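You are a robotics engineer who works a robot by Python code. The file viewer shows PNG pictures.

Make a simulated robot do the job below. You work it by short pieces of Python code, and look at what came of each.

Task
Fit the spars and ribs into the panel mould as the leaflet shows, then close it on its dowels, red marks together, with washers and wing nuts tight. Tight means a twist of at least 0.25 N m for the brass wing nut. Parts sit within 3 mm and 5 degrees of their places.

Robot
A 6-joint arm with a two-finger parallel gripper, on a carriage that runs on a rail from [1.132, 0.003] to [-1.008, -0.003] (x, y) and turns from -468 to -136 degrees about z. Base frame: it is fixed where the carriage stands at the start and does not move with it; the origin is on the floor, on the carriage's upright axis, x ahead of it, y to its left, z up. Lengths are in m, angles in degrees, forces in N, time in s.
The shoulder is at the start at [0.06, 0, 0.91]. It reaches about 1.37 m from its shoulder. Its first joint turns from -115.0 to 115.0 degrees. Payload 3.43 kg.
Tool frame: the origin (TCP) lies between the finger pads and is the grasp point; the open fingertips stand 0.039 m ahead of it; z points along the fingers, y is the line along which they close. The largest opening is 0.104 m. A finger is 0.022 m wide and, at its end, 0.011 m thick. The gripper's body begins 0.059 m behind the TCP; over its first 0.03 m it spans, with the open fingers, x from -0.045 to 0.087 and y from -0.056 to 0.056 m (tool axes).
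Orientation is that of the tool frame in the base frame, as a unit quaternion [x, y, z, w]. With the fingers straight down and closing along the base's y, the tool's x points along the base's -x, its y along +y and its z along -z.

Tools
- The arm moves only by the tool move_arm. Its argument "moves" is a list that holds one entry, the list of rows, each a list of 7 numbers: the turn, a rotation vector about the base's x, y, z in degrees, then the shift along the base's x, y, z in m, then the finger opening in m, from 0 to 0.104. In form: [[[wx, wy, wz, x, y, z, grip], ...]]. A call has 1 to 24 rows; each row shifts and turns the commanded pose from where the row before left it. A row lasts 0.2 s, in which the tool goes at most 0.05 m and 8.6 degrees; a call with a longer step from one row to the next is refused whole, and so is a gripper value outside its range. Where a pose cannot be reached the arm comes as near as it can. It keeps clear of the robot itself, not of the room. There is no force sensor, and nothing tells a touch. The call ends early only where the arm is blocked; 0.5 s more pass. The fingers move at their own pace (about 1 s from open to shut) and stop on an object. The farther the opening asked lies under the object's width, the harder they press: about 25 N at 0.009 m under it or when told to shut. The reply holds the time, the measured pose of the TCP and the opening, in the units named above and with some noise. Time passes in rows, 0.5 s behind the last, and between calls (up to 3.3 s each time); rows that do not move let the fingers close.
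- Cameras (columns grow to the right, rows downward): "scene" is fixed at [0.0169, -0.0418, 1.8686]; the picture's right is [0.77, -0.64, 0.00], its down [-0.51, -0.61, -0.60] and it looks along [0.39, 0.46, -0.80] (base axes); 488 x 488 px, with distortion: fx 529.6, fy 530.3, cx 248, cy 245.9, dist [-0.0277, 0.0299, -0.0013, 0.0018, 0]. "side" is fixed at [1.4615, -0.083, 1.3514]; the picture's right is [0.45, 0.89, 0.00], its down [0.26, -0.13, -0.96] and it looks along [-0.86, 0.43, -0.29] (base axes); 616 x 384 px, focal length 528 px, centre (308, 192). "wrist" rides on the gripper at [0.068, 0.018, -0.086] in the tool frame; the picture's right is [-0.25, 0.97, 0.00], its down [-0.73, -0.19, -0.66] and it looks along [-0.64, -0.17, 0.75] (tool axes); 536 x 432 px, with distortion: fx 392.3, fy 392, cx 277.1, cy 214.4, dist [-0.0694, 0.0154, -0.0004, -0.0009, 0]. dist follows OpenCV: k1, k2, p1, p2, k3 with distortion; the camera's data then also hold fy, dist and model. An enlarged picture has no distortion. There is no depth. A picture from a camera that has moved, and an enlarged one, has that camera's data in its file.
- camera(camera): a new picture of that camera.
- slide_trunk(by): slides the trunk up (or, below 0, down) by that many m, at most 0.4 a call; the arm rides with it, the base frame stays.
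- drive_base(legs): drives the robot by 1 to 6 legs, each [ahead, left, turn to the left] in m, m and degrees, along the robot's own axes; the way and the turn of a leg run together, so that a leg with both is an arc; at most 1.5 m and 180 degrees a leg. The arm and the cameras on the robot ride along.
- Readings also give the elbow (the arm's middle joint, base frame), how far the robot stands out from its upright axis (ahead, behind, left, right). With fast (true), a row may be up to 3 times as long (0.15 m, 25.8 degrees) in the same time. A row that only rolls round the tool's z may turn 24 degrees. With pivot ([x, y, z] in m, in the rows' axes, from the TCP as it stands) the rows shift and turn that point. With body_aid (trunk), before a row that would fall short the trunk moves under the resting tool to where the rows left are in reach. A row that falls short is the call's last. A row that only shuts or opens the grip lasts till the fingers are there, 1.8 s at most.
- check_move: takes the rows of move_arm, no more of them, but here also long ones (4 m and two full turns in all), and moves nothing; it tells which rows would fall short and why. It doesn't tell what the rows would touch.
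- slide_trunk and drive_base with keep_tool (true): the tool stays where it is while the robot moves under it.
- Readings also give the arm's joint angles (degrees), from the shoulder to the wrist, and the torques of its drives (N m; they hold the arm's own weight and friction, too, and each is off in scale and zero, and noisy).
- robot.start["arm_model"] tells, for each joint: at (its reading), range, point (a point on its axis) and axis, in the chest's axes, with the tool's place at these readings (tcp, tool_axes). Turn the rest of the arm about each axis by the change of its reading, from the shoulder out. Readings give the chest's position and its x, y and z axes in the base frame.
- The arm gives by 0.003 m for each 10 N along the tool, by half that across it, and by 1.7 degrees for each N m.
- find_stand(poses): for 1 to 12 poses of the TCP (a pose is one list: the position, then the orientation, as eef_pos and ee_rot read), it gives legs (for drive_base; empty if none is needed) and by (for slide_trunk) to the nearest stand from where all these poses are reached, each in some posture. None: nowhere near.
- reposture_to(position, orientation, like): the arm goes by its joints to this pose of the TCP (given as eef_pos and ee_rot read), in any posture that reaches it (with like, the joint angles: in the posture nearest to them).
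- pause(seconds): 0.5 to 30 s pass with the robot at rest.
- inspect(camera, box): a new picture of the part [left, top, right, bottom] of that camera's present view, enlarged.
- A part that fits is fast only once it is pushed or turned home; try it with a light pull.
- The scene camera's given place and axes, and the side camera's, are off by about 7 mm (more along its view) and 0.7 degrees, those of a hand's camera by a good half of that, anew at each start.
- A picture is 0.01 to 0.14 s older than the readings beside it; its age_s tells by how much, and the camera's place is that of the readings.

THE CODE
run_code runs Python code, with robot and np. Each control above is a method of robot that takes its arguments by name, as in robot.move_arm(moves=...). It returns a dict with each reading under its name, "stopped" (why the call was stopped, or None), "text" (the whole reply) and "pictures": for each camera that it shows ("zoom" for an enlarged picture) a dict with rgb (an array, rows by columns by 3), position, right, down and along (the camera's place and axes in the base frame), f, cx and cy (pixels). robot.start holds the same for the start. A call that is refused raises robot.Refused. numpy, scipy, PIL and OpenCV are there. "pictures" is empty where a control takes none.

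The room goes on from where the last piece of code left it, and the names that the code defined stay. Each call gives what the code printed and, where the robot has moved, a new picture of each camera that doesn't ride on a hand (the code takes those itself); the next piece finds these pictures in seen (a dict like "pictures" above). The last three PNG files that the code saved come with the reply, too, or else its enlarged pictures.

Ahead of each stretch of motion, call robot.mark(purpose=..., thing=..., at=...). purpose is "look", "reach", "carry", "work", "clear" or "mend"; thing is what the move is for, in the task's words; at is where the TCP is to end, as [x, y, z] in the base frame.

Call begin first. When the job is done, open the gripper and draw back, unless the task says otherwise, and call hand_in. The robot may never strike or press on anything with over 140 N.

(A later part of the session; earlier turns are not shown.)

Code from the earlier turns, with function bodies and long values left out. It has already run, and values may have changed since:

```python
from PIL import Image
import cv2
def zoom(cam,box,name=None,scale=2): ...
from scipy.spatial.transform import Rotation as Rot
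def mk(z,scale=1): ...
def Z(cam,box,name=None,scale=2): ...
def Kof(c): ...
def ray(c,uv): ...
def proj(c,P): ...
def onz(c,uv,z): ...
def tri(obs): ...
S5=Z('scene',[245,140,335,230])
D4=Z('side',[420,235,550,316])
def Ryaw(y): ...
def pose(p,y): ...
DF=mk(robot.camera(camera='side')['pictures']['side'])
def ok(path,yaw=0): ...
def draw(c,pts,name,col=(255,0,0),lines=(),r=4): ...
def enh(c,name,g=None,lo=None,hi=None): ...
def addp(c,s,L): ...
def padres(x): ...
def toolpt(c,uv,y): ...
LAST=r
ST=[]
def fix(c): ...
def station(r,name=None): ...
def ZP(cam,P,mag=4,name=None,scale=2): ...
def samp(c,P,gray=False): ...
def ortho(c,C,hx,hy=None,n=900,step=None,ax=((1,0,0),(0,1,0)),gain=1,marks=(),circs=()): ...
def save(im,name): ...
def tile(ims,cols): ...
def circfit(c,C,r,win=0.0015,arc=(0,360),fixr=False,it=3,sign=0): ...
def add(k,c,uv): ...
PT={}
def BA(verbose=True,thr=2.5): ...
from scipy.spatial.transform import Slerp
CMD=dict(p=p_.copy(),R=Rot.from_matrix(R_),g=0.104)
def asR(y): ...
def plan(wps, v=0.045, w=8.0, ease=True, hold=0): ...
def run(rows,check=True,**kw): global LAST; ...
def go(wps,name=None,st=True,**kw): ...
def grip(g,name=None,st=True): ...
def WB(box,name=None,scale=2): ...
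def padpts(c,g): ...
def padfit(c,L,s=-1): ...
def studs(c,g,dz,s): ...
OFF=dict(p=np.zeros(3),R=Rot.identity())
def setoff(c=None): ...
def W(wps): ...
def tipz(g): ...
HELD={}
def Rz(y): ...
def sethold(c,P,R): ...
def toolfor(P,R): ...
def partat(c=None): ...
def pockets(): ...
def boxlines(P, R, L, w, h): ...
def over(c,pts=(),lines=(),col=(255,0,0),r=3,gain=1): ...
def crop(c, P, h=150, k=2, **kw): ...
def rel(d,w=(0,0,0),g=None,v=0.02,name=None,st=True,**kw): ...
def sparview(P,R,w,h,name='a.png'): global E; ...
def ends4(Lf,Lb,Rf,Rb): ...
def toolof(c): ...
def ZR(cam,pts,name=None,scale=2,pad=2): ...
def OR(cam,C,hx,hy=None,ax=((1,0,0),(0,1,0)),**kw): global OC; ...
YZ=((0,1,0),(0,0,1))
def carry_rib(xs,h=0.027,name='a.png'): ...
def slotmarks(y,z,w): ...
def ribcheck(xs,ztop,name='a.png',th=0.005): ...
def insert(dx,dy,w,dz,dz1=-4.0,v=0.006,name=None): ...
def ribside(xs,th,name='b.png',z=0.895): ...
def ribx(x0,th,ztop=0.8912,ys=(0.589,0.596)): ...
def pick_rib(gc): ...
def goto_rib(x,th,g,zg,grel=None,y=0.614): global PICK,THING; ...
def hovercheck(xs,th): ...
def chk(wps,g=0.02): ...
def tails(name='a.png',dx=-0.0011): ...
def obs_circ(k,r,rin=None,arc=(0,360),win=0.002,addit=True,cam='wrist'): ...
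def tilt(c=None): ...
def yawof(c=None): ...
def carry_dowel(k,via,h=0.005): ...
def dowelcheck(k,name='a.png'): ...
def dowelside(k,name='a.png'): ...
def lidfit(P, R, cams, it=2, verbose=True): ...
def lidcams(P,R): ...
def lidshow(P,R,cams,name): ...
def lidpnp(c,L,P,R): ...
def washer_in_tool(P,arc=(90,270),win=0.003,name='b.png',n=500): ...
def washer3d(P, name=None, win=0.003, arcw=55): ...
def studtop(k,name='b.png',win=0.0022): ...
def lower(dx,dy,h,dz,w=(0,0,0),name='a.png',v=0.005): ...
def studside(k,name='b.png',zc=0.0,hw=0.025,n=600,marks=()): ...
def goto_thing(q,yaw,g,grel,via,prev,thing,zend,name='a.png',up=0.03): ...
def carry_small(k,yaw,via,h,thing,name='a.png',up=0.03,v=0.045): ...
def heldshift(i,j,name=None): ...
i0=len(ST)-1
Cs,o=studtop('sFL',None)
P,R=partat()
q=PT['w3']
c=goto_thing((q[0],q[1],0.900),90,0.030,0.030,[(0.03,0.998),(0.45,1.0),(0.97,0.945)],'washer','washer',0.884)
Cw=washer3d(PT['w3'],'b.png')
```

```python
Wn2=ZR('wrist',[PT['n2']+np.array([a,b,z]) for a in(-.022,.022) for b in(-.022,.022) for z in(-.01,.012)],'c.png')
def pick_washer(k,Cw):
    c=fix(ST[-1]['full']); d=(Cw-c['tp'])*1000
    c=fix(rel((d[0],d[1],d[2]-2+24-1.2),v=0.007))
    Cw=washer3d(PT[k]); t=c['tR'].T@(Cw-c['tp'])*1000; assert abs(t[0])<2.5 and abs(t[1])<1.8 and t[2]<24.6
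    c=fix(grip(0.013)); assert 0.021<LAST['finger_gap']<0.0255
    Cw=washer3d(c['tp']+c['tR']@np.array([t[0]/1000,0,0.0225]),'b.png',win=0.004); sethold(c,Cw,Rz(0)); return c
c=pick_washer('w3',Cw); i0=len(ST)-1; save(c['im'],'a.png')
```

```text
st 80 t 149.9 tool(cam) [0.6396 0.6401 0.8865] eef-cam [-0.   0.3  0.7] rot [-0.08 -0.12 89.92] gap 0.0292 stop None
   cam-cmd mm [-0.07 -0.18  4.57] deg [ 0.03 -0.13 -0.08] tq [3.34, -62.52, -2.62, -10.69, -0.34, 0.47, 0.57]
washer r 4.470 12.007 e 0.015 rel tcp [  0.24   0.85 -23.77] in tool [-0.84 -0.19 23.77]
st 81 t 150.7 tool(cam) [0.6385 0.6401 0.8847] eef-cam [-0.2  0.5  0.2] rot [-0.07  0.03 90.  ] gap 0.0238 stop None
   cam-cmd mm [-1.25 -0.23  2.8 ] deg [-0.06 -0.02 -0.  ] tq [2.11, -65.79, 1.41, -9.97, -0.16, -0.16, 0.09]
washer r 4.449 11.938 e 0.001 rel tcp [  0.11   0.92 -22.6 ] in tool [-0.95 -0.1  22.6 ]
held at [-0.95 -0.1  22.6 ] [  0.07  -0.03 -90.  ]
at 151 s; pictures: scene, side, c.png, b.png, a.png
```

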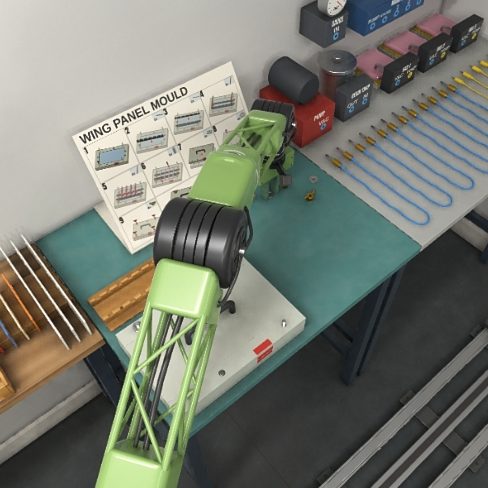

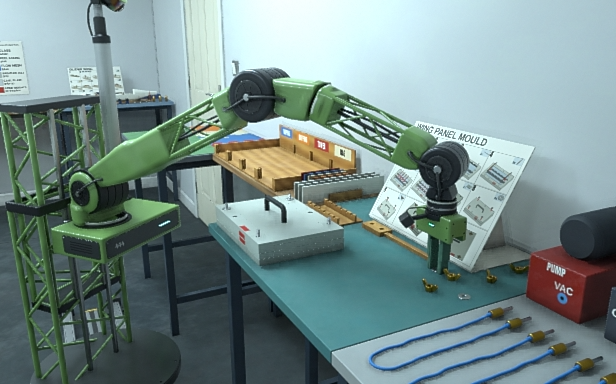

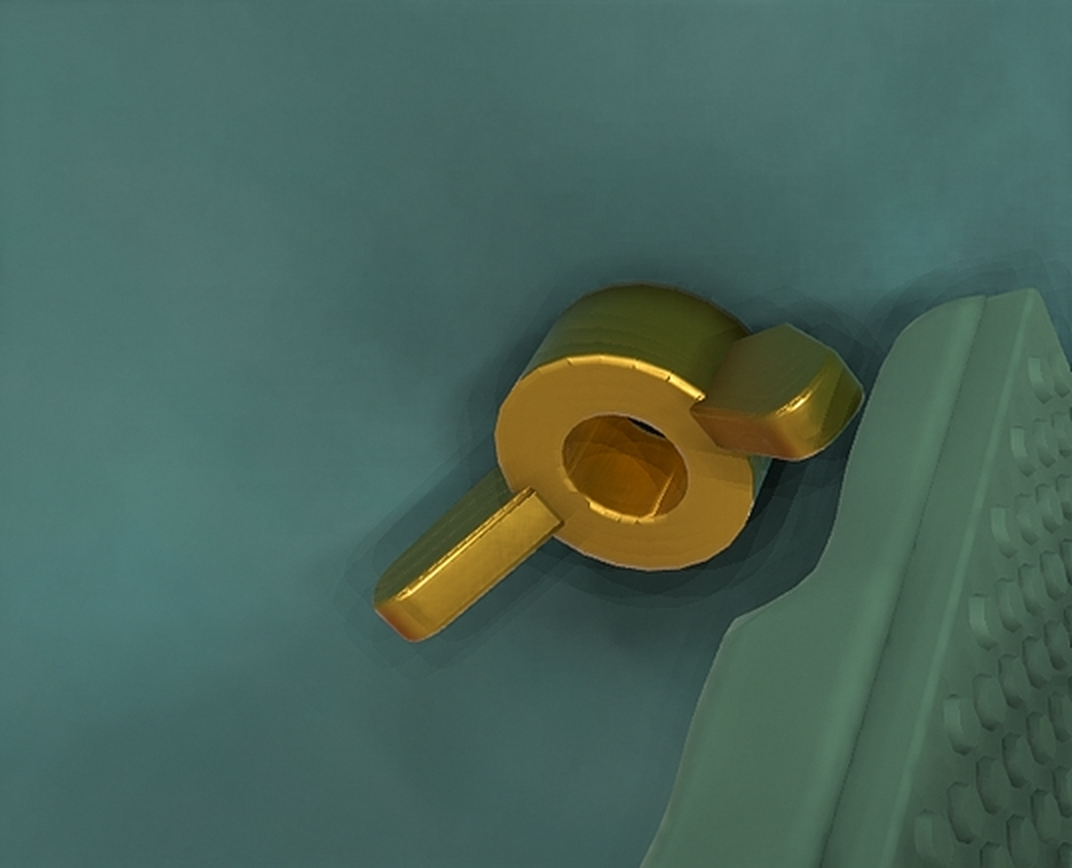

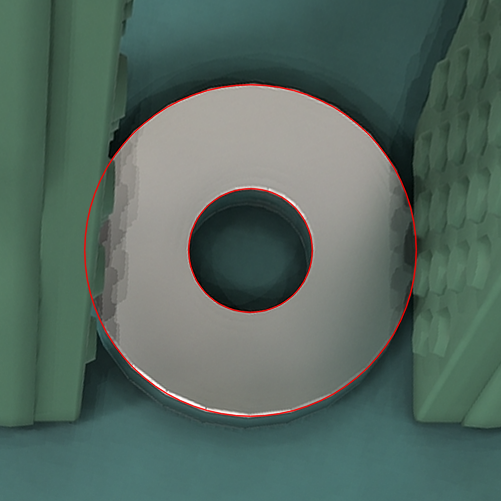

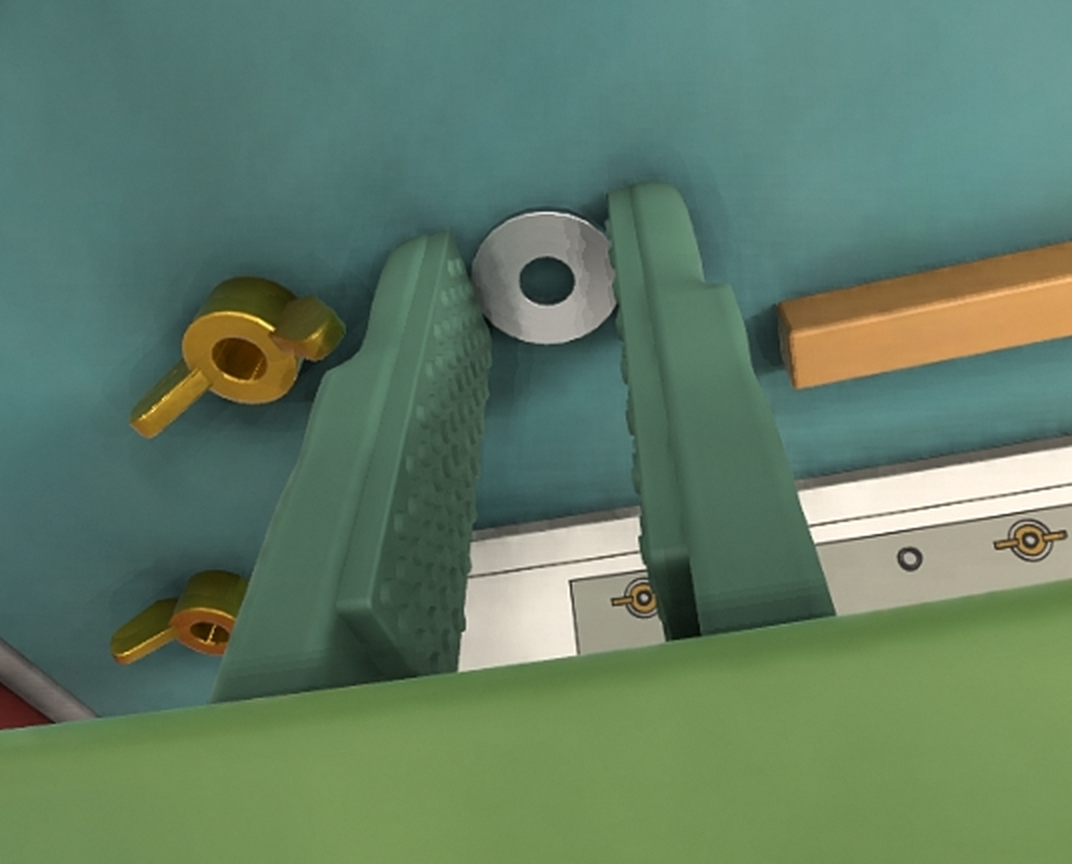

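```python
def overstud(k):
    Cs,o=studtop(k,None); P,R=partat(); d=(P-Cs)*1000; print('held minus stud',d.round(2))
    save(tile([heldshift(i0,len(ST)-1),tile([o,studside(k,None,zc=0.016,n=450,marks=[PT[k],PT[k]+P-Cs])],2)],1),'b.png'); return d
OFF['p']=np.array([0.0,0.0005,0.002])
c=carry_small('sFR',90,[(0.05,0.96),(0.5,0.995),(0.97,0.998)],0.034,'washer',name=None,up=0.04,v=0.04)
d=overstud('sFR')
```

```text
st 82 t 154.2 tool(cam) [0.3936 0.3171 0.9863] eef-cam [-0.3  0.1 -0.6] rot [-0.08  0.08 89.94] gap 0.0238 stop None
   cam-cmd mm [ 0.01 -0.21  0.85] deg [-0.1  -0.   -0.06] tq [3.22, -40.12, -1.71, -9.12, -0.1, 0.0, 0.71]
stud sFR [ 1.31 -1.2   0.  ] 2.98 0.011
held minus stud [-1.3   0.45 32.85]
at 154 s; pictures: scene, side, b.png
```

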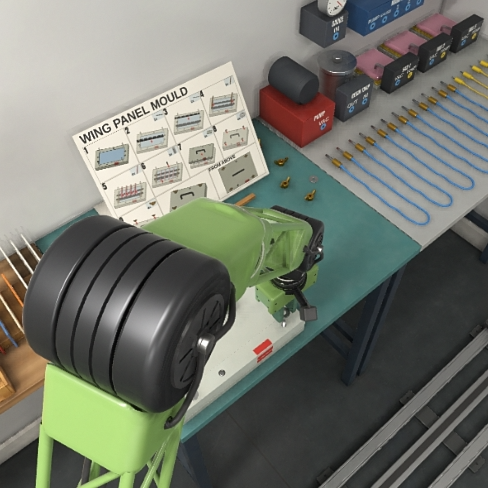

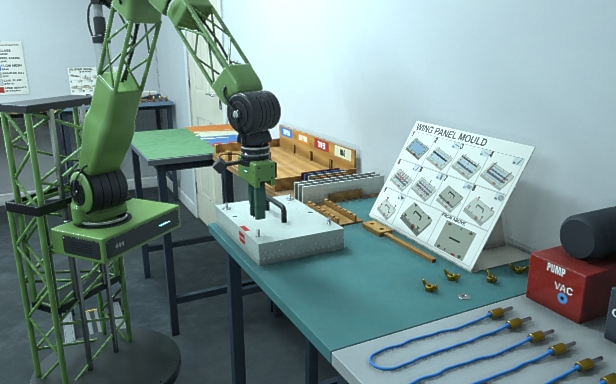

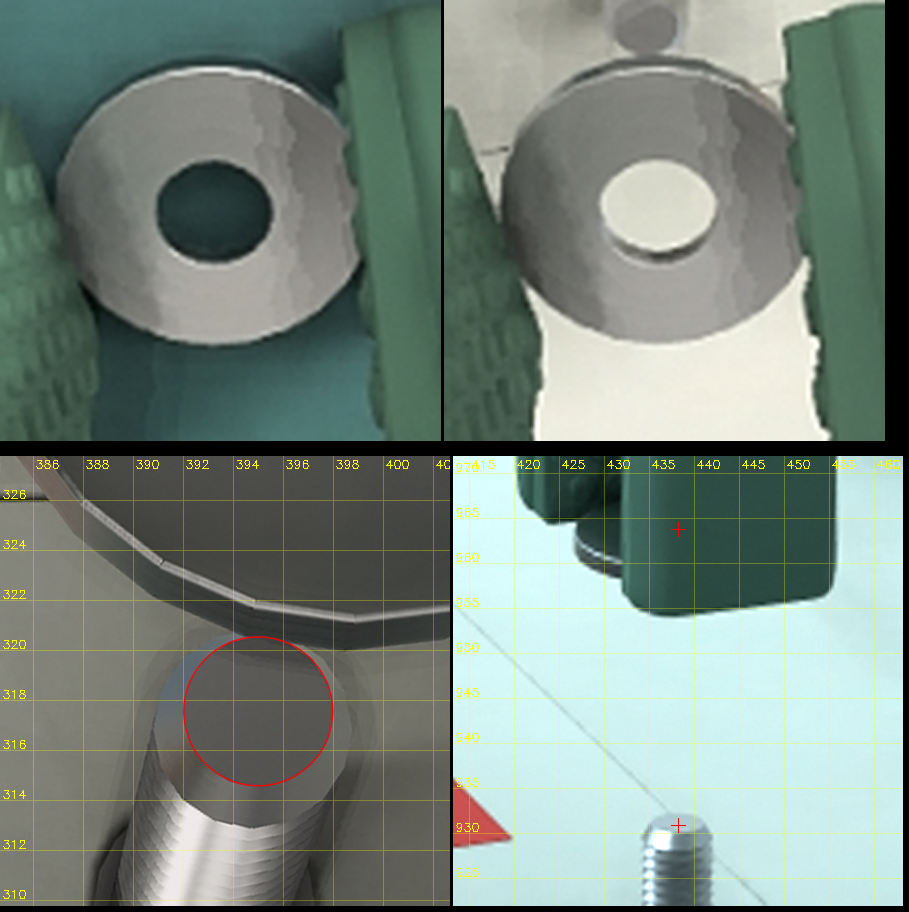

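```python
c=lower(-d[0],-d[1],d[2]-2,-45.6,v=0.004)
S8=fix(Z('scene',[225,45,365,185],'b.png')); D8=fix(Z('side',[476,195,616,290],'c.png'))
```

```text
st 83 t 156.3 tool(cam) [0.3951 0.3172 0.9409] eef-cam [-0.4  0.4  0.5] rot [-0.12 -0.07 90.01] gap 0.0238 stop None
   cam-cmd mm [0.24 0.36 1.11] deg [-0.03 -0.12  0.01] tq [2.9, -41.95, -1.38, -9.33, -0.2, -0.08, 0.59]
at 156 s; pictures: scene, side, a.png, b.png, c.png
```

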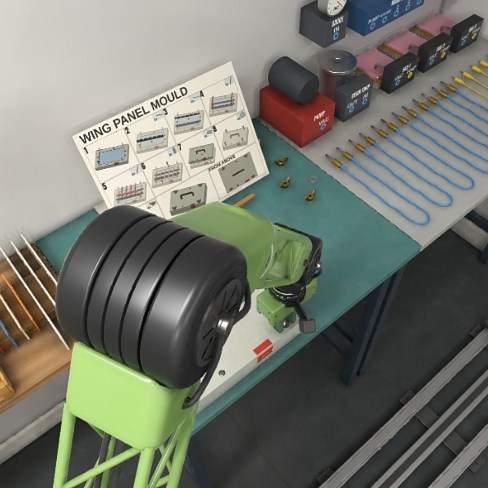

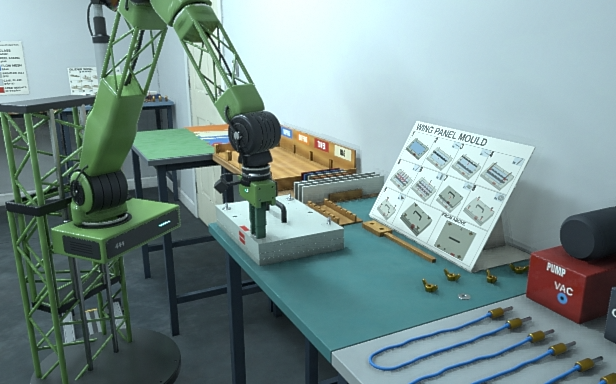

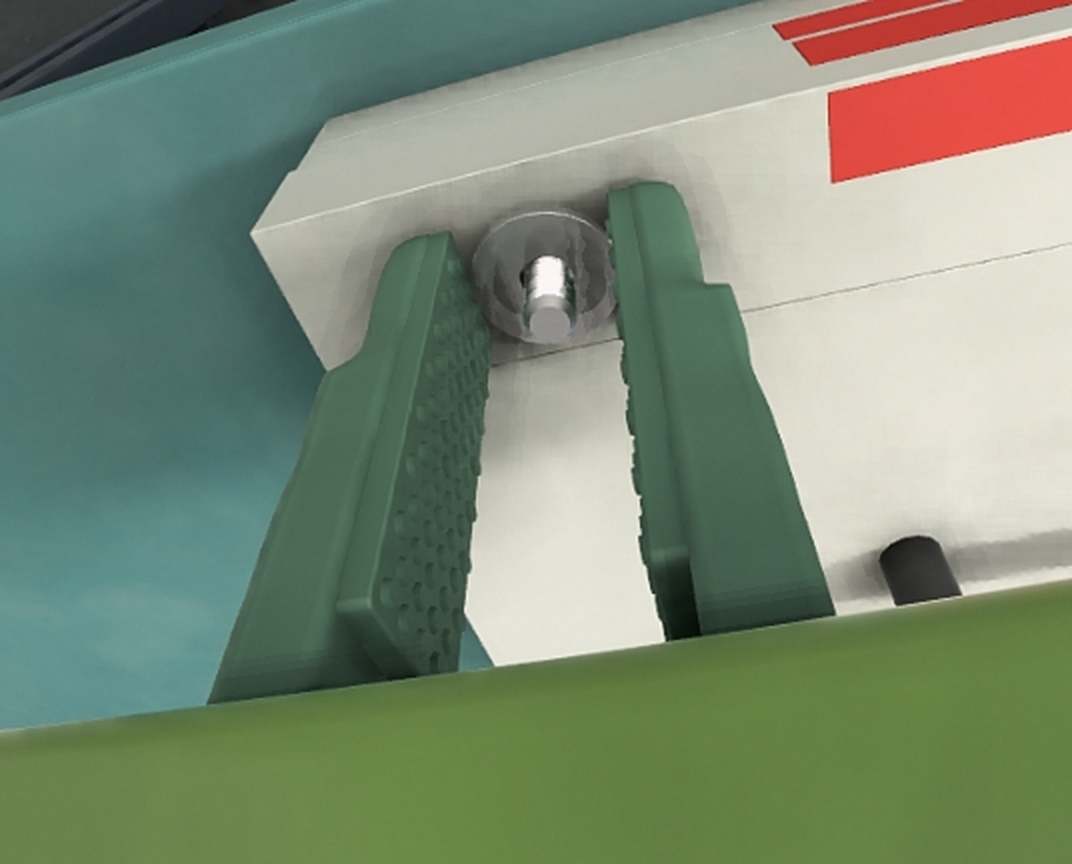

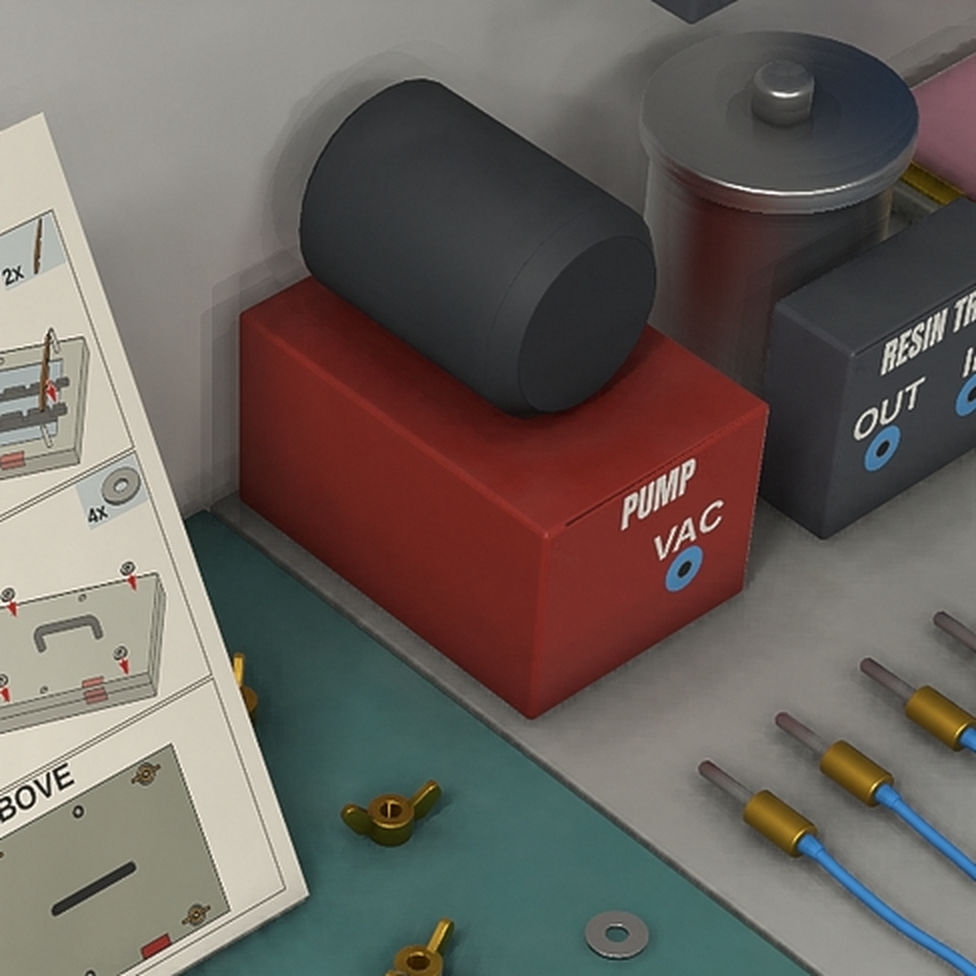

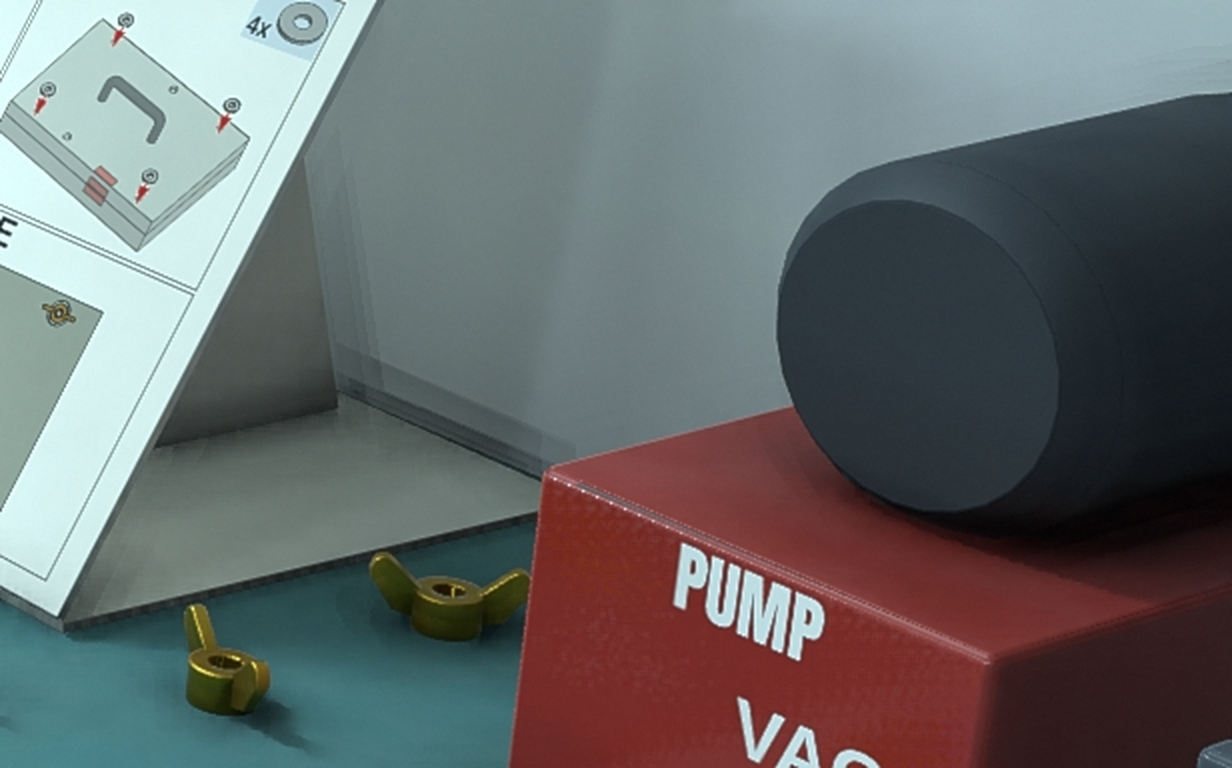

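```python
for k,a,b in [('pumpFL',(543,535),(548,472)),('pumpFR',(768,407),(990,662)),('motor',(587,323),(917,356))]: print(k,tri([(S8,a),(D8,b)]))
print('pumpBL',onz(S8,(241,316),0.96),'wall',onz(S8,(205,511),0.86))
Dl=ZP('side',(0.685,0.84,1.122),6); 
print('leaf top',tri([(S8,(43,112)),(fix(DF),(535,146))]),PT['leafR'])
WING={}
for k,a,b,c_,d_ in [('n1',(656,622),(37,419),(757,542),(158,479)),('n2',(391,490),(238,324),(478,404),(372,372)),('n3',(327,226),(643,334),(455,188),(718,398))]:
    A,_=tri([(fix(S5),a),(fix(D4),b)]);B,_=tri([(S5,c_),(D4,d_)]); v=B-A; WING[k]=np.degrees(np.arctan2(v[1],v[0])); print(k,PT[k],A,B,np.linalg.norm(v),WING[k])
zn=PT['n1'][2]; n4=onz(D8,(448,591),zn); A=onz(D8,(380,556),0.8825);B=onz(D8,(521,572),0.8825); print('n4',n4,A,B,np.degrees(np.arctan2(*(B-A)[1::-1])), tri([(S8,(239,656)),(D8,(521,572))]))
c=fix(ST[-1]['full'])
save(tile([OR('side',c['tp']+[0,0,0.13],0.13,0.17,ax=YZ,n=900,step=0.02,gain=1.8)],1),'a.png'); print(c['tp'])
save(OR('side',n4+[0,0,0.002],0.03,0.018,ax=((np.cos(0.85),np.sin(0.85),0),(0,0,1)),n=900,step=0.005,gain=1.6),'b.png')
```

```text
pumpFL (array([0.8162, 0.7133, 0.953 ]), array([0.0003, 0.0003]))
pumpFR (array([0.9335, 0.7112, 0.9534]), array([0., 0.]))
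motor (array([0.8756, 0.7562, 0.9951]), array([0.0002, 0.0002]))
pumpBL [0.8104 0.8811 0.96  ] wall [0.8013 0.8933 0.86  ]
leaf top (array([0.688 , 0.8426, 1.1263]), array([0.0008, 0.0008])) [0.6846 0.6936 0.8651]
n1 [0.7068 0.563  0.8713] [0.6891 0.5619 0.8782] [0.7243 0.565  0.8784] 0.035360152107250055 5.120079314993394
n2 [0.6881 0.6368 0.8713] [0.6708 0.633  0.8779] [0.7052 0.6404 0.8785] 0.035182184853531626 12.272686120351752
n3 [0.7338 0.7028 0.8713] [0.7175 0.7083 0.8785] [0.75   0.6976 0.8789] 0.03419173204639356 -18.262843175645354
n4 [0.729  0.788  0.8713] [0.7218 0.7691 0.8825] [0.7464 0.7939 0.8825] 45.30190527478548 (array([0.7408, 0.8007, 0.8787]), array([0.0002, 0.0002]))
[0.3951 0.3172 0.9409]
at 156 s; pictures: a.png, b.png
```

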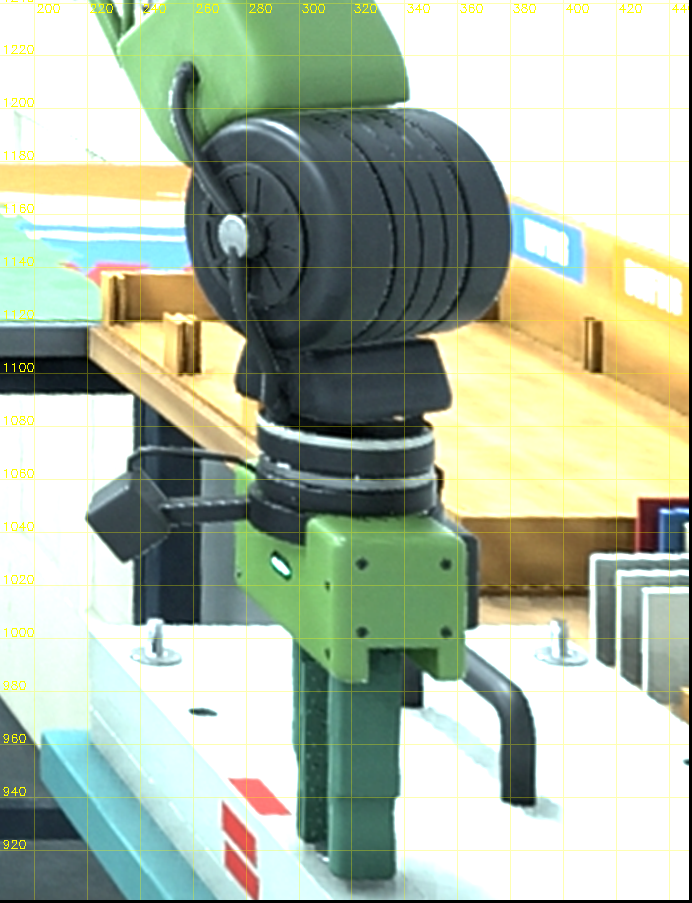

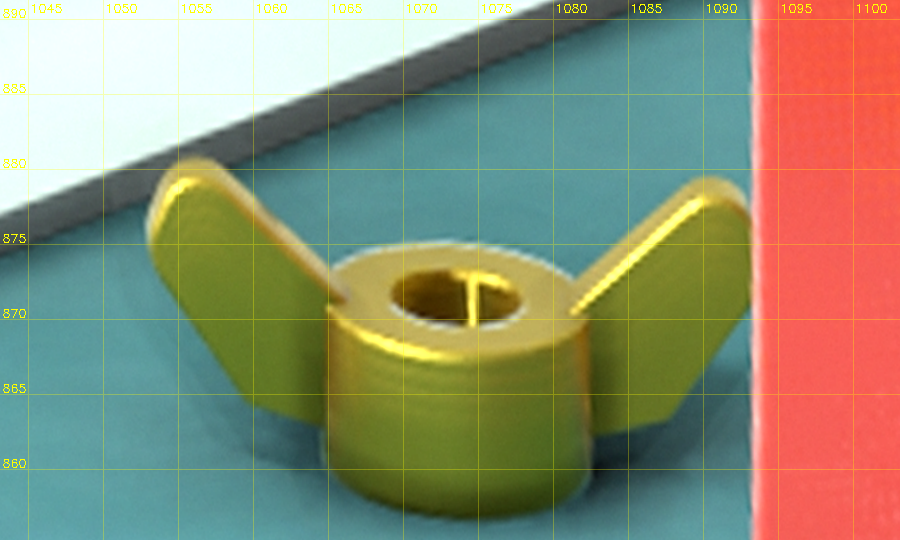

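```python
PT['n4']=n4.copy(); WING['n4']=47.0
def boxpts(lo,hi,n=5):
    g=np.stack(np.meshgrid(*[np.linspace(a,b,max(2,int((b-a)/0.008)+1)) for a,b in zip(lo,hi)]),-1).reshape(-1,3); return g
def cylpts(c,ax,r,h):
    ax=np.array(ax,float); u=np.cross(ax,[0.3,0.5,0.81]);u/=np.linalg.norm(u);v=np.cross(ax,u)
    return np.array([np.array(c)+ax*t+rr*(np.cos(a)*u+np.sin(a)*v) for t in np.linspace(-h,h,9) for a in np.linspace(0,6.283,20) for rr in(r,r/2)])
HAND={'body':boxpts((-.026,-.056,-.114),(.026,.056,-.059)),'box':boxpts((-.045,-.024,-.108),(-.02,.024,-.062)),'cam':boxpts((.055,-.002,-.118),(.094,.04,-.076)),'stalk':boxpts((.02,0,-.125),(.07,.025,-.095)),'flange':cylpts((0,0,-.14),(0,0,1),.04,.03)}
def sbox(P,lo,hi):
    d=np.maximum(np.array(lo)-P,P-np.array(hi)); return np.linalg.norm(np.maximum(d,0),axis=1)+np.minimum(d.max(1),0)
lu=np.array([0,0.149,0.2612]); LL=np.linalg.norm(lu); lu/=LL; ln=np.array([0,-lu[2],lu[1]])
def obst(P):
    Q=P-np.array([0,0.6936,0.8651]); L=np.c_[P[:,0],Q@lu,Q@ln]
    m=np.maximum(np.hypot(P[:,0]-.8756,P[:,2]-.995)-.046,np.abs(P[:,1]-.815)-.06)
    return dict(leaf=sbox(L,(.26,-.005,-.006),(.688,LL,0)),pump=sbox(P,(.814,.711,.8),(.935,.885,.954)),motor=m,wall=.893-P[:,1],table=P[:,2]-.8603)
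def handpts(p,R,g,sh):
    H={k:p+R.apply(v) for k,v in HAND.items()}
    tz=tipz(g); H['fing']=p+R.apply(np.vstack([boxpts((-.011,s*g/2+min(0,s*.016),-.06),(.011,s*g/2+max(0,s*.016),tz-.022)) for s in(-1,1)]))
    wc=p+R.apply([0,0,-.2145]); u=(wc-sh)*[1,1,0]; r=np.linalg.norm(u); u/=r; dz=wc[2]-sh[2]; D=np.hypot(r,dz); a,b=0.691,0.4624
    if D>a+b-0.004: return None
    el=np.arctan2(dz,r)+np.arccos((a*a+D*D-b*b)/(2*a*D)); e=sh+u*a*np.cos(el)+[0,0,a*np.sin(el)]; f=(wc-e)/b
    ax=np.cross(f,R.apply([0,0,1])); ax/=np.linalg.norm(ax)
    H['drum']=cylpts(wc,ax,.048,.068); H['fore']=cylpts(wc-f*0.2,f,.06,.16); return H
def clear(p,R,g,sh):
    H=handpts(p,R,g,sh)
    if H is None: return -1,'reach'
    return min((float(v.min()),k+'/'+o) for k,P in H.items() for o,v in obst(P).items())
def leanR(yaw,th,roll=0): return Ryaw(yaw)*Rot.from_euler('y',th,degrees=True)*Rot.from_euler('x',roll,degrees=True)
res=[]
for sx in(-0.155,-0.11):
  sh=np.array([sx,0.04,0.9095])
  for yaw in range(-60,271,10):
    best=(-2,)
    for th in range(-50,51,5):
        R=leanR(yaw,th); p=n4+[0,0,-0.003]-R.apply([0,0,0.019]); cl=clear(p,R,0.03,sh)
        if cl[0]>best[0]: best=(round(cl[0],4),th,cl[1],(-R.apply([0,0,1])).round(2).tolist())
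    if best[0]>0.002: print(sx,yaw,best)
```

```text
at 156 s; pictures: none, as the robot has not moved
```

```python
print(LAST['text'])
print({k:(v.min(0).round(3),v.max(0).round(3),len(v)) for k,v in HAND.items()})
print(lu,ln,LL)
print(robot.start['arm_model'])
print({k:np.round(v,4) for k,v in PT.items()})
```

```text
t: 156.3
eef_pos: [0.3947, 0.3176, 0.9414]
ee_rot: [-0.707, 0.707, 0.001, -0.001]
finger_gap: 0.0238
joint angles: [14.8, 28.8, 0.0, 113.8, 0.0, 37.4, -66.0]
joint torques: [2.9, -41.95, -1.38, -9.33, -0.2, -0.08, 0.59]
elbow: [0.106, 0.1907, 1.4928]
joints allow a turn about the tool's z of: [230.0, -100.0]
trunk travel left (down, up): [-0.525, 0.465]
robot x, y, heading: [-0.2835, 0.0, 39.0]
stands out: [1.367, 0.83, 0.704, 1.133]
chest position: [-0.2811, -0.001, 0.9095]
chest axes: [[0.7786, 0.6275, -0.0001], [-0.6275, 0.7786, 0.0], [0.0001, 0.0, 1.0]]
{'body': (array([-0.026, -0.056, -0.114]), array([ 0.026,  0.056, -0.059]), 735), 'box': (array([-0.045, -0.024, -0.108]), array([-0.02 ,  0.024, -0.062]), 168), 'cam': (array([ 0.055, -0.002, -0.118]), array([ 0.094,  0.04 , -0.076]), 180), 'stalk': (array([ 0.02 ,  0.   , -0.125]), array([ 0.07 ,  0.025, -0.095]), 112), 'flange': (array([-0.04, -0.04, -0.17]), array([ 0.04,  0.04, -0.11]), 360)}
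[0.     0.4955 0.8686] [ 0.     -0.8686  0.4955] 0.3007098934188897
{'at': [3.85, 39.46, 0.0, 66.95, 0.0, 73.59, -3.85], 'range': [[-112.0, 112.0], [-18.0, 155.0], [0.0, 0.0], [2.0, 147.0], [-164.0, 164.0], [-115.0, 115.0], [-172.0, 172.0]], 'point': [[0.06, 0.0, -0.1], [0.06, 0.0, 0.0], [0.1912, -0.0088, 0.1598], [0.5333, -0.0319, 0.5033], [0.6872, -0.0422, 0.5062], [0.9866, -0.0624, 0.4178], [0.9866, -0.0624, 0.3478]], 'axis': [[0.0, 0.0, -1.0], [0.0672, 0.9977, 0.0], [0.0, 0.0, 0.0], [0.0672, 0.9977, 0.0], [0.9571, -0.0644, -0.2825], [0.0671, 0.9977, 0.0], [0.0001, 0.0, -1.0]], 'slides': [False, False, False, False, False, False, False], 'tcp': [0.9866, -0.0624, 0.2033], 'tool_axes': [[-1.0, 0.0, -0.0001], [0.0, 1.0, 0.0], [0.0001, 0.0, -1.0]]}
{'mFL': array([0.1194, 0.3023, 0.8902]), 'mFR': array([0.4385, 0.302 , 0.8902]), 'mBR': array([0.4384, 0.5208, 0.8901]), 'sBL': array([0.1645, 0.5043, 0.9309]), 'sBR': array([0.3935, 0.5041, 0.9309]), 'sFR': array([0.3937, 0.3188, 0.9308]), 'sFL': array([0.1642, 0.3187, 0.9309]), 'hB': array([0.2937, 0.5039, 0.8902]), 'hF': array([0.2338, 0.3187, 0.8902]), 'lFL': array([0.4677, 0.3023, 0.8839]), 'lBL': array([0.4687, 0.5208, 0.8839]), 'lhFL': array([0.5132, 0.3185, 0.884 ]), 'lhBL': array([0.5134, 0.5039, 0.884 ]), 'ldF': array([0.5834, 0.3183, 0.8839]), 'ldB': array([0.6432, 0.5038, 0.884 ]), 'dw1': array([0.4382, 0.5359, 0.895 ]), 'dw2': array([0.5532, 0.5446, 0.895 ]), 'w1': array([0.4886, 0.6607, 0.8723]), 'w2': array([0.5795, 0.6401, 0.8622]), 'w3': array([0.6389, 0.6406, 0.8622]), 'w4': array([0.7605, 0.6051, 0.8622]), 'n1': array([0.7068, 0.563 , 0.8713]), 'n2': array([0.6881, 0.6368, 0.8713]), 'n3': array([0.7338, 0.7028, 0.8713]), 'bh1': array([0.3486, 0.661 , 0.8741]), 'bh2': array([0.3937, 0.6609, 0.8743]), 'leafR':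 array([0.6846, 0.6936, 0.8651]), 'leafL': array([0.2645, 0.7063, 0.8654]), 'p1n': array([0.1388, 0.5416, 0.8802]), 'p1t': array([0.1394, 0.6899, 0.8803]), 'p4n': array([0.2788, 0.5418, 0.8807]), 'p4t': array([0.2791, 0.6901, 0.8803]), 'y1n': array([0.1669, 0.5417, 0.8805]), 'y1t': array([0.1674, 0.6899, 0.8804]), 'y2n': array([0.251 , 0.5424, 0.8795]), 'y2t': array([0.2514, 0.6899, 0.8803]), 'p2t': array([0.1951, 0.6902, 0.8803]), 'p3t': array([0.2231, 0.6899, 0.8803]), 'FsLf': array([0.3679, 0.5919, 0.8826]), 'FsLb': array([0.3686, 0.6015, 0.8826]), 'FsRf': array([0.6459, 0.5972, 0.8826]), 'FsRb': array([0.6458, 0.6069, 0.8826]), 'RsLf': array([0.3248, 0.5673, 0.874 ]), 'RsLb': array([0.3252, 0.5754, 0.874 ]), 'RsRf': array([0.6026, 0.5668, 0.874 ]), 'RsRb': array([0.6026, 0.5747, 0.874 ]), 'lFR': array([0.7873, 0.3017, 0.8839]), 'lBR': array([0.7872, 0.521 , 0.8839]), 'lhFR': array([0.7426, 0.3183, 0.884 ]), 'lhBR': array([0.7428, 0.5039, 0.8839]), 'stF': array([0.6034, 0.6551, 0.8698]), 'stB': array([0.6034, 0.6666, 0.8697]), 'cBR': array([0.4035, 0.4858, 0.8902]), 'rp1': array([0.4185, 0.4418, 0.8902]), 'rp2': array([0.4185, 0.4307, 0.8902]), 'rp3': array([0.4037, 0.4416, 0.8901]), 'rp4': array([0.4037, 0.4307, 0.8901]), 'rFL': array([0.3086, 0.3027, 0.8903]), 'rBL': array([0.3086, 0.3166, 0.8903]), 'rFR': array([0.3485, 0.3026, 0.8903]), 'rBR': array([0.3485, 0.3165, 0.8902]), 'n4': array([0.729 , 0.788 , 0.8713])}
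at 156 s; pictures: none, as the robot has not moved
```

```python
s=robot.camera(camera='scene')['pictures']['scene']; d=robot.camera(camera='side')['pictures']['side']
Image.fromarray(s['rgb']).resize((976,976),Image.LANCZOS).save('a.png')
Image.fromarray(d['rgb']).resize((1232,768),Image.LANCZOS).save('b.png')
c=ZR('scene',[(0.62,0.52,0.86),(0.95,0.52,0.86),(0.62,0.9,0.86),(0.95,0.9,1.05),(0.62,0.85,1.13)],'c.png')
```

```text
at 156 s; pictures: a.png, b.png, c.png
```

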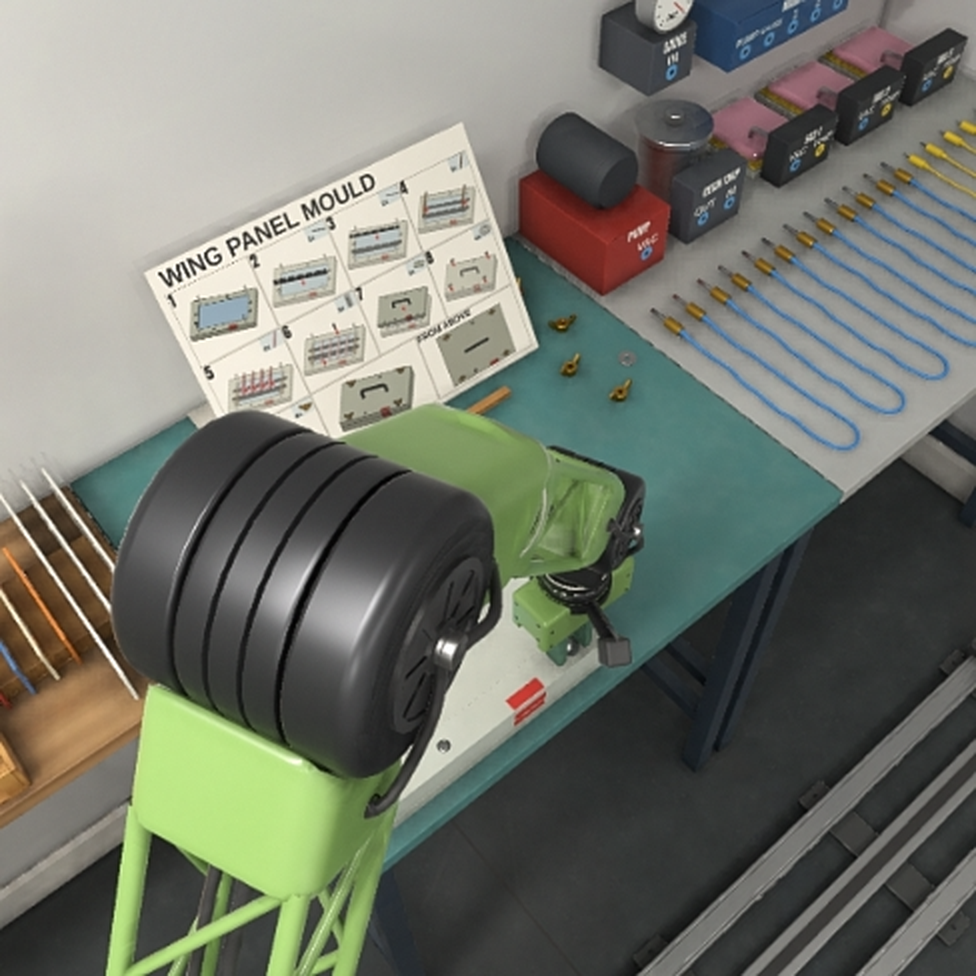

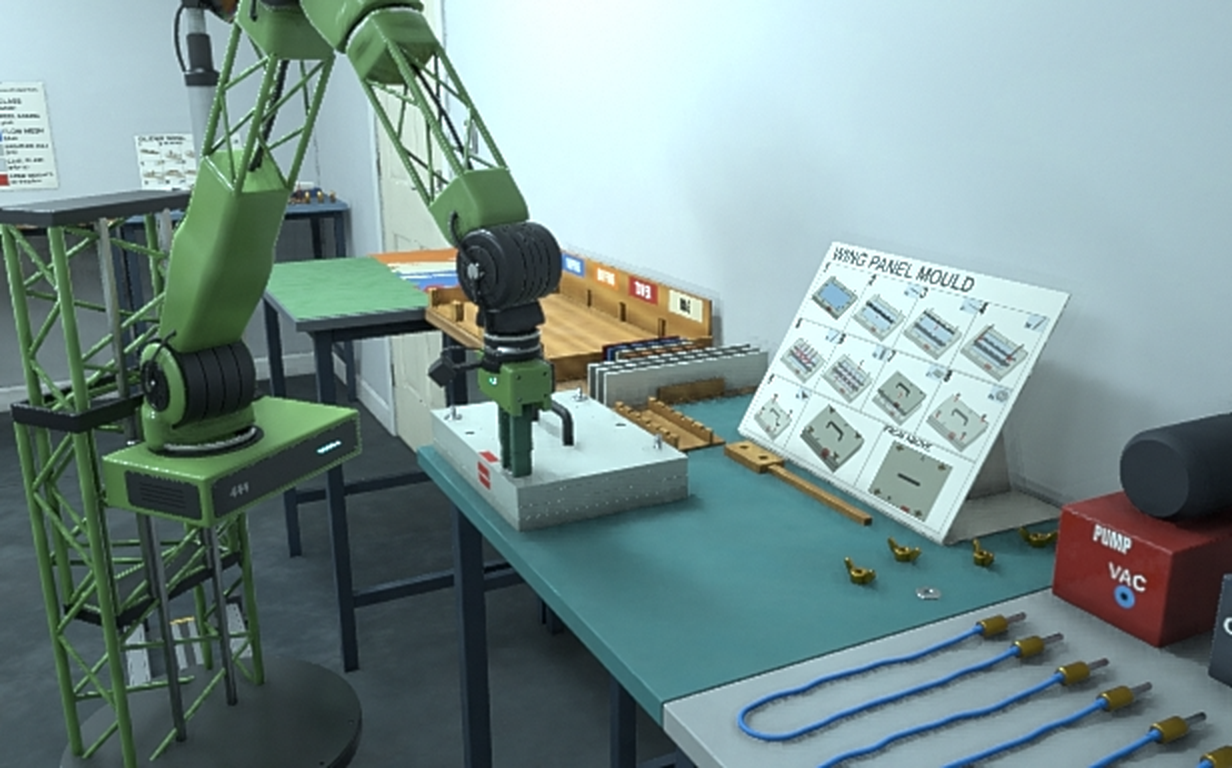

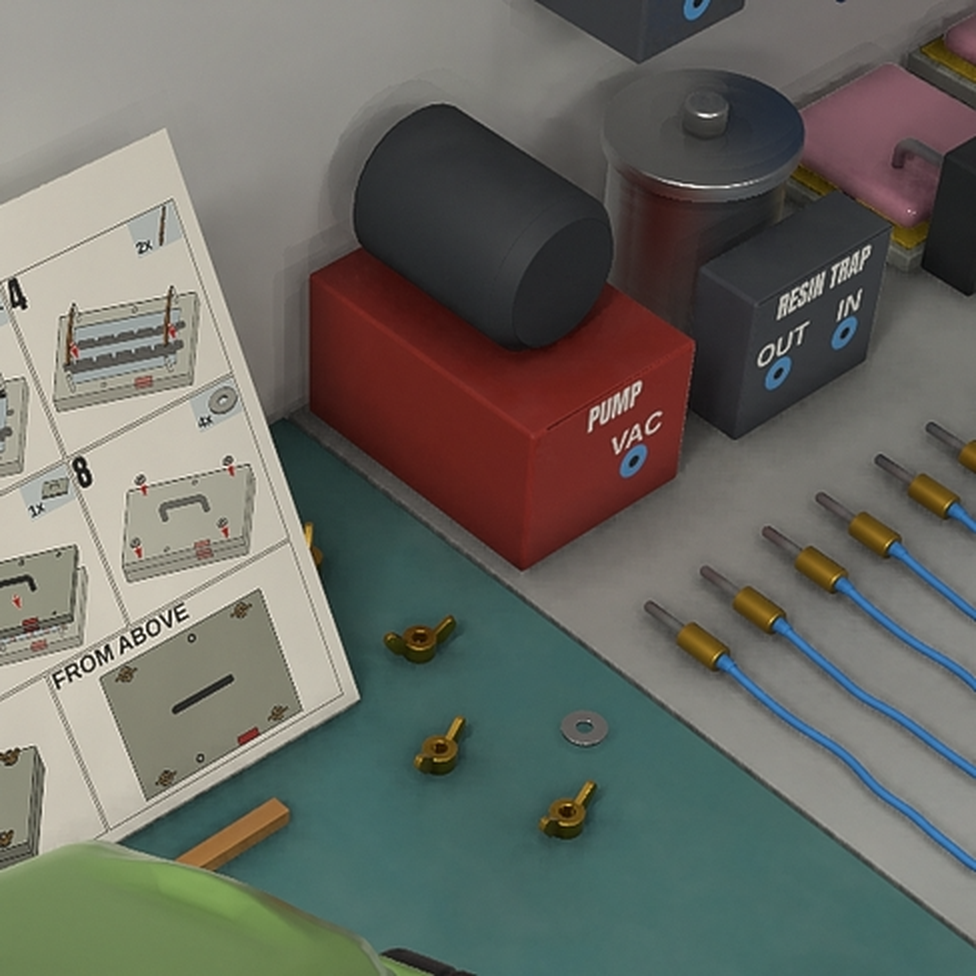

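```python
def tiltR(yaw,az,th):
    # tool leans (its back end) by th toward azimuth az
    a=np.radians(az); return Rot.from_rotvec(np.radians(th)*np.array([-np.sin(a),np.cos(a),0]))*Ryaw(yaw)
print(tiltR(90,-90,20).apply([0,0,-1]),Ryaw(0).apply([1,0,0]),Ryaw(90).apply([1,0,0]))
def nutpose(k,R,g=0.018,zt=0.003):
    # TCP so that the lowest fingertip corner is zt over the table, the pad over the hub
    z=R.apply([0,0,1]); hub=PT[k]*[1,1,0]+[0,0,0.8603+0.008]
    C=np.array([[a*.011,b*(g/2+c*.011),tipz(g)] for a in(-1,1) for b in(-1,1) for c in(0,1)])
    low=R.apply(C)[:,2].min(); s=(0.8603+zt-low-hub[2])/(-z[2]); return hub-z*s
import itertools,time
t0=time.time()
for shx in (-0.155,0.13,0.32):
    sh=np.array([shx,0.05,0.9095])
    for th in (0,8,15,25,35):
        best=[]
        for yaw in range(-30,330,15):
            for az in ([0] if th==0 else range(-135,16,15)):
                R=tiltR(yaw,az,th); p=nutpose('n4',R); v=clear(p,R,0.04,sh); best.append((round(v[0]*1000,1),v[1],yaw,az))
        best.sort(reverse=True); print(shx,th,best[:4])
print(time.time()-t0)
for yaw in (-18,162,72,-108):
    R=Ryaw(yaw); print('n3',yaw,clear(nutpose('n3',R),R,0.04,np.array([-0.155,0.04,0.9095])))
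for yaw in (12,192):
    R=Ryaw(yaw); print('n2',yaw,clear(nutpose('n2',R),R,0.04,np.array([-0.155,0.04,0.9095])))
```

```text
[ 0.     -0.342   0.9397] [-1.  0.  0.] [-0. -1.  0.]
-0.155 0 [(-1000, 'reach', 315, 0), (-1000, 'reach', 300, 0), (-1000, 'reach', 285, 0), (-1000, 'reach', 270, 0)]
-0.155 8 [(-1.8, 'flange/leaf', -30, -105), (-1.8, 'box/leaf', 210, -105), (-1.8, 'box/leaf', 180, -90), (-2.1, 'stalk/leaf', -15, -105)]
-0.155 15 [(-0.6, 'body/leaf', 255, -75), (-0.6, 'body/leaf', 75, -75), (-1.3, 'body/leaf', 285, -75), (-1.3, 'body/leaf', 105, -75)]
-0.155 25 [(3.7, 'cam/leaf', 30, -75), (1.3, 'body/leaf', 135, -75), (0.2, 'box/leaf', 150, -75), (-1.2, 'body/leaf', 300, -75)]
-0.155 35 [(9.3, 'box/leaf', 150, -75), (8.5, 'fing/table', 15, -75), (7.2, 'box/leaf', 135, -75), (7.2, 'body/leaf', 30, -75)]
0.13 0 [(-2.4, 'drum/leaf', 315, 0), (-2.4, 'drum/leaf', 270, 0), (-2.4, 'drum/leaf', 255, 0), (-2.4, 'drum/leaf', 240, 0)]
0.13 8 [(4.0, 'stalk/leaf', -15, -30), (3.4, 'drum/leaf', -15, 15), (3.3, 'drum/leaf', 105, 15), (3.2, 'drum/leaf', -15, -15)]
0.13 15 [(10.3, 'drum/motor', -15, 0), (10.1, 'box/pump', -30, -15), (9.2, 'body/leaf', -30, -30), (9.1, 'box/pump', -30, 0)]
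0.13 25 [(5.3, 'body/leaf', 315, -60), (5.3, 'body/leaf', 135, -60), (5.1, 'body/pump', 45, -60), (4.0, 'body/leaf', 270, -60)]
0.13 35 [(9.3, 'box/leaf', 150, -75), (8.5, 'fing/table', 15, -75), (7.2, 'box/leaf', 135, -75), (7.2, 'body/leaf', 30, -75)]
0.32 0 [(-2.7, 'drum/leaf', 315, 0), (-2.7, 'drum/leaf', 300, 0), (-2.7, 'drum/leaf', 285, 0), (-2.7, 'drum/leaf', 270, 0)]
0.32 8 [(4.9, 'drum/leaf', -15, 0), (4.0, 'stalk/leaf', -15, -30), (3.8, 'body/leaf', 285, 0), (3.8, 'body/leaf', 105, 0)]
0.32 15 [(9.9, 'drum/wall', -15, 15), (9.8, 'drum/wall', -30, 15), (9.2, 'body/leaf', -30, -30), (9.1, 'box/pump', -30, 0)]
0.32 25 [(5.3, 'body/leaf', 315, -60), (5.3, 'body/leaf', 135, -60), (5.1, 'body/pump', 45, -60), (4.0, 'body/leaf', 270, -60)]
0.32 35 [(9.3, 'box/leaf', 150, -75), (8.5, 'fing/table', 15, -75), (7.2, 'box/leaf', 135, -75), (7.2, 'body/leaf', 30, -75)]
11.107445240020752
n3 -18 (-0.002947983902546733, 'cam/leaf')
n3 162 (0.010503230422841419, 'box/leaf')
n3 72 (0.0005883710432995626, 'body/leaf')
n3 -108 (0.0005883710432995626, 'body/leaf')
n2 12 (0.02087059999999996, 'fing/table')
n2 192 (0.02087059999999996, 'fing/table')
at 156 s; pictures: none, as the robot has not moved
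```

```python
robot.mark(purpose='clear',thing='washer',at=[0.395,0.317,0.985])
grip(0.030,st=False)
c=go([(CMD['p']+[0,0,0.025],CMD['R'],None,0.02),(CMD['p']+[0,0,0.045],CMD['R'],None,0.02)],'a.png')
ZP('wrist',PT['sFR']-[0,0,0.012],4,'b.png')
h=np.radians(39); dx=0.087
robot.mark(purpose='reach',thing='washer',at=[0.7605,0.604,0.884])
r=robot.drive_base(legs=[[dx*np.cos(h),-dx*np.sin(h),3.0]]); LAST=r; print(r['text'])
c=station(r,'c.png')
```

```text
st 84 t 158.2 tool(cam) [0.3945 0.3173 0.9865] eef-cam [-0.1  0.5  0.1] rot [-0.03  0.02 89.91] gap 0.03 stop None
   cam-cmd mm [-0.38  0.44  1.64] deg [-0.03 -0.01 -0.09] tq [3.91, -39.39, -1.8, -8.54, -0.32, -0.18, 0.15]
t: 159.5
eef_pos: [0.4613, 0.354, 0.9864]
ee_rot: [0.726, -0.688, 0.0, 0.0]
finger_gap: 0.03
joint angles: [14.7, 26.1, 0.0, 111.6, 0.0, 42.3, -65.9]
joint torques: [4.55, -39.64, -0.79, -6.39, -0.07, -0.04, 0.22]
elbow: [0.1545, 0.1973, 1.5096]
trunk travel left (down, up): [-0.525, 0.465]
robot x, y, heading: [-0.1953, -0.0016, 42.0]
stands out: [1.252, 0.867, 0.795, 1.138]
chest position: [-0.1959, -0.0009, 0.9096]
chest axes: [[0.744, 0.6681, 0.0], [-0.6681, 0.744, -0.0001], [-0.0001, 0.0, 1.0]]
st 85 t 159.5 tool(cam) [0.461  0.3535 0.9867] eef-cam [ 0.3  0.5 -0.3] rot [-0.06  0.1  93.12] gap 0.03 stop None
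at 160 s; pictures: scene, side, a.png, b.png, c.png
```

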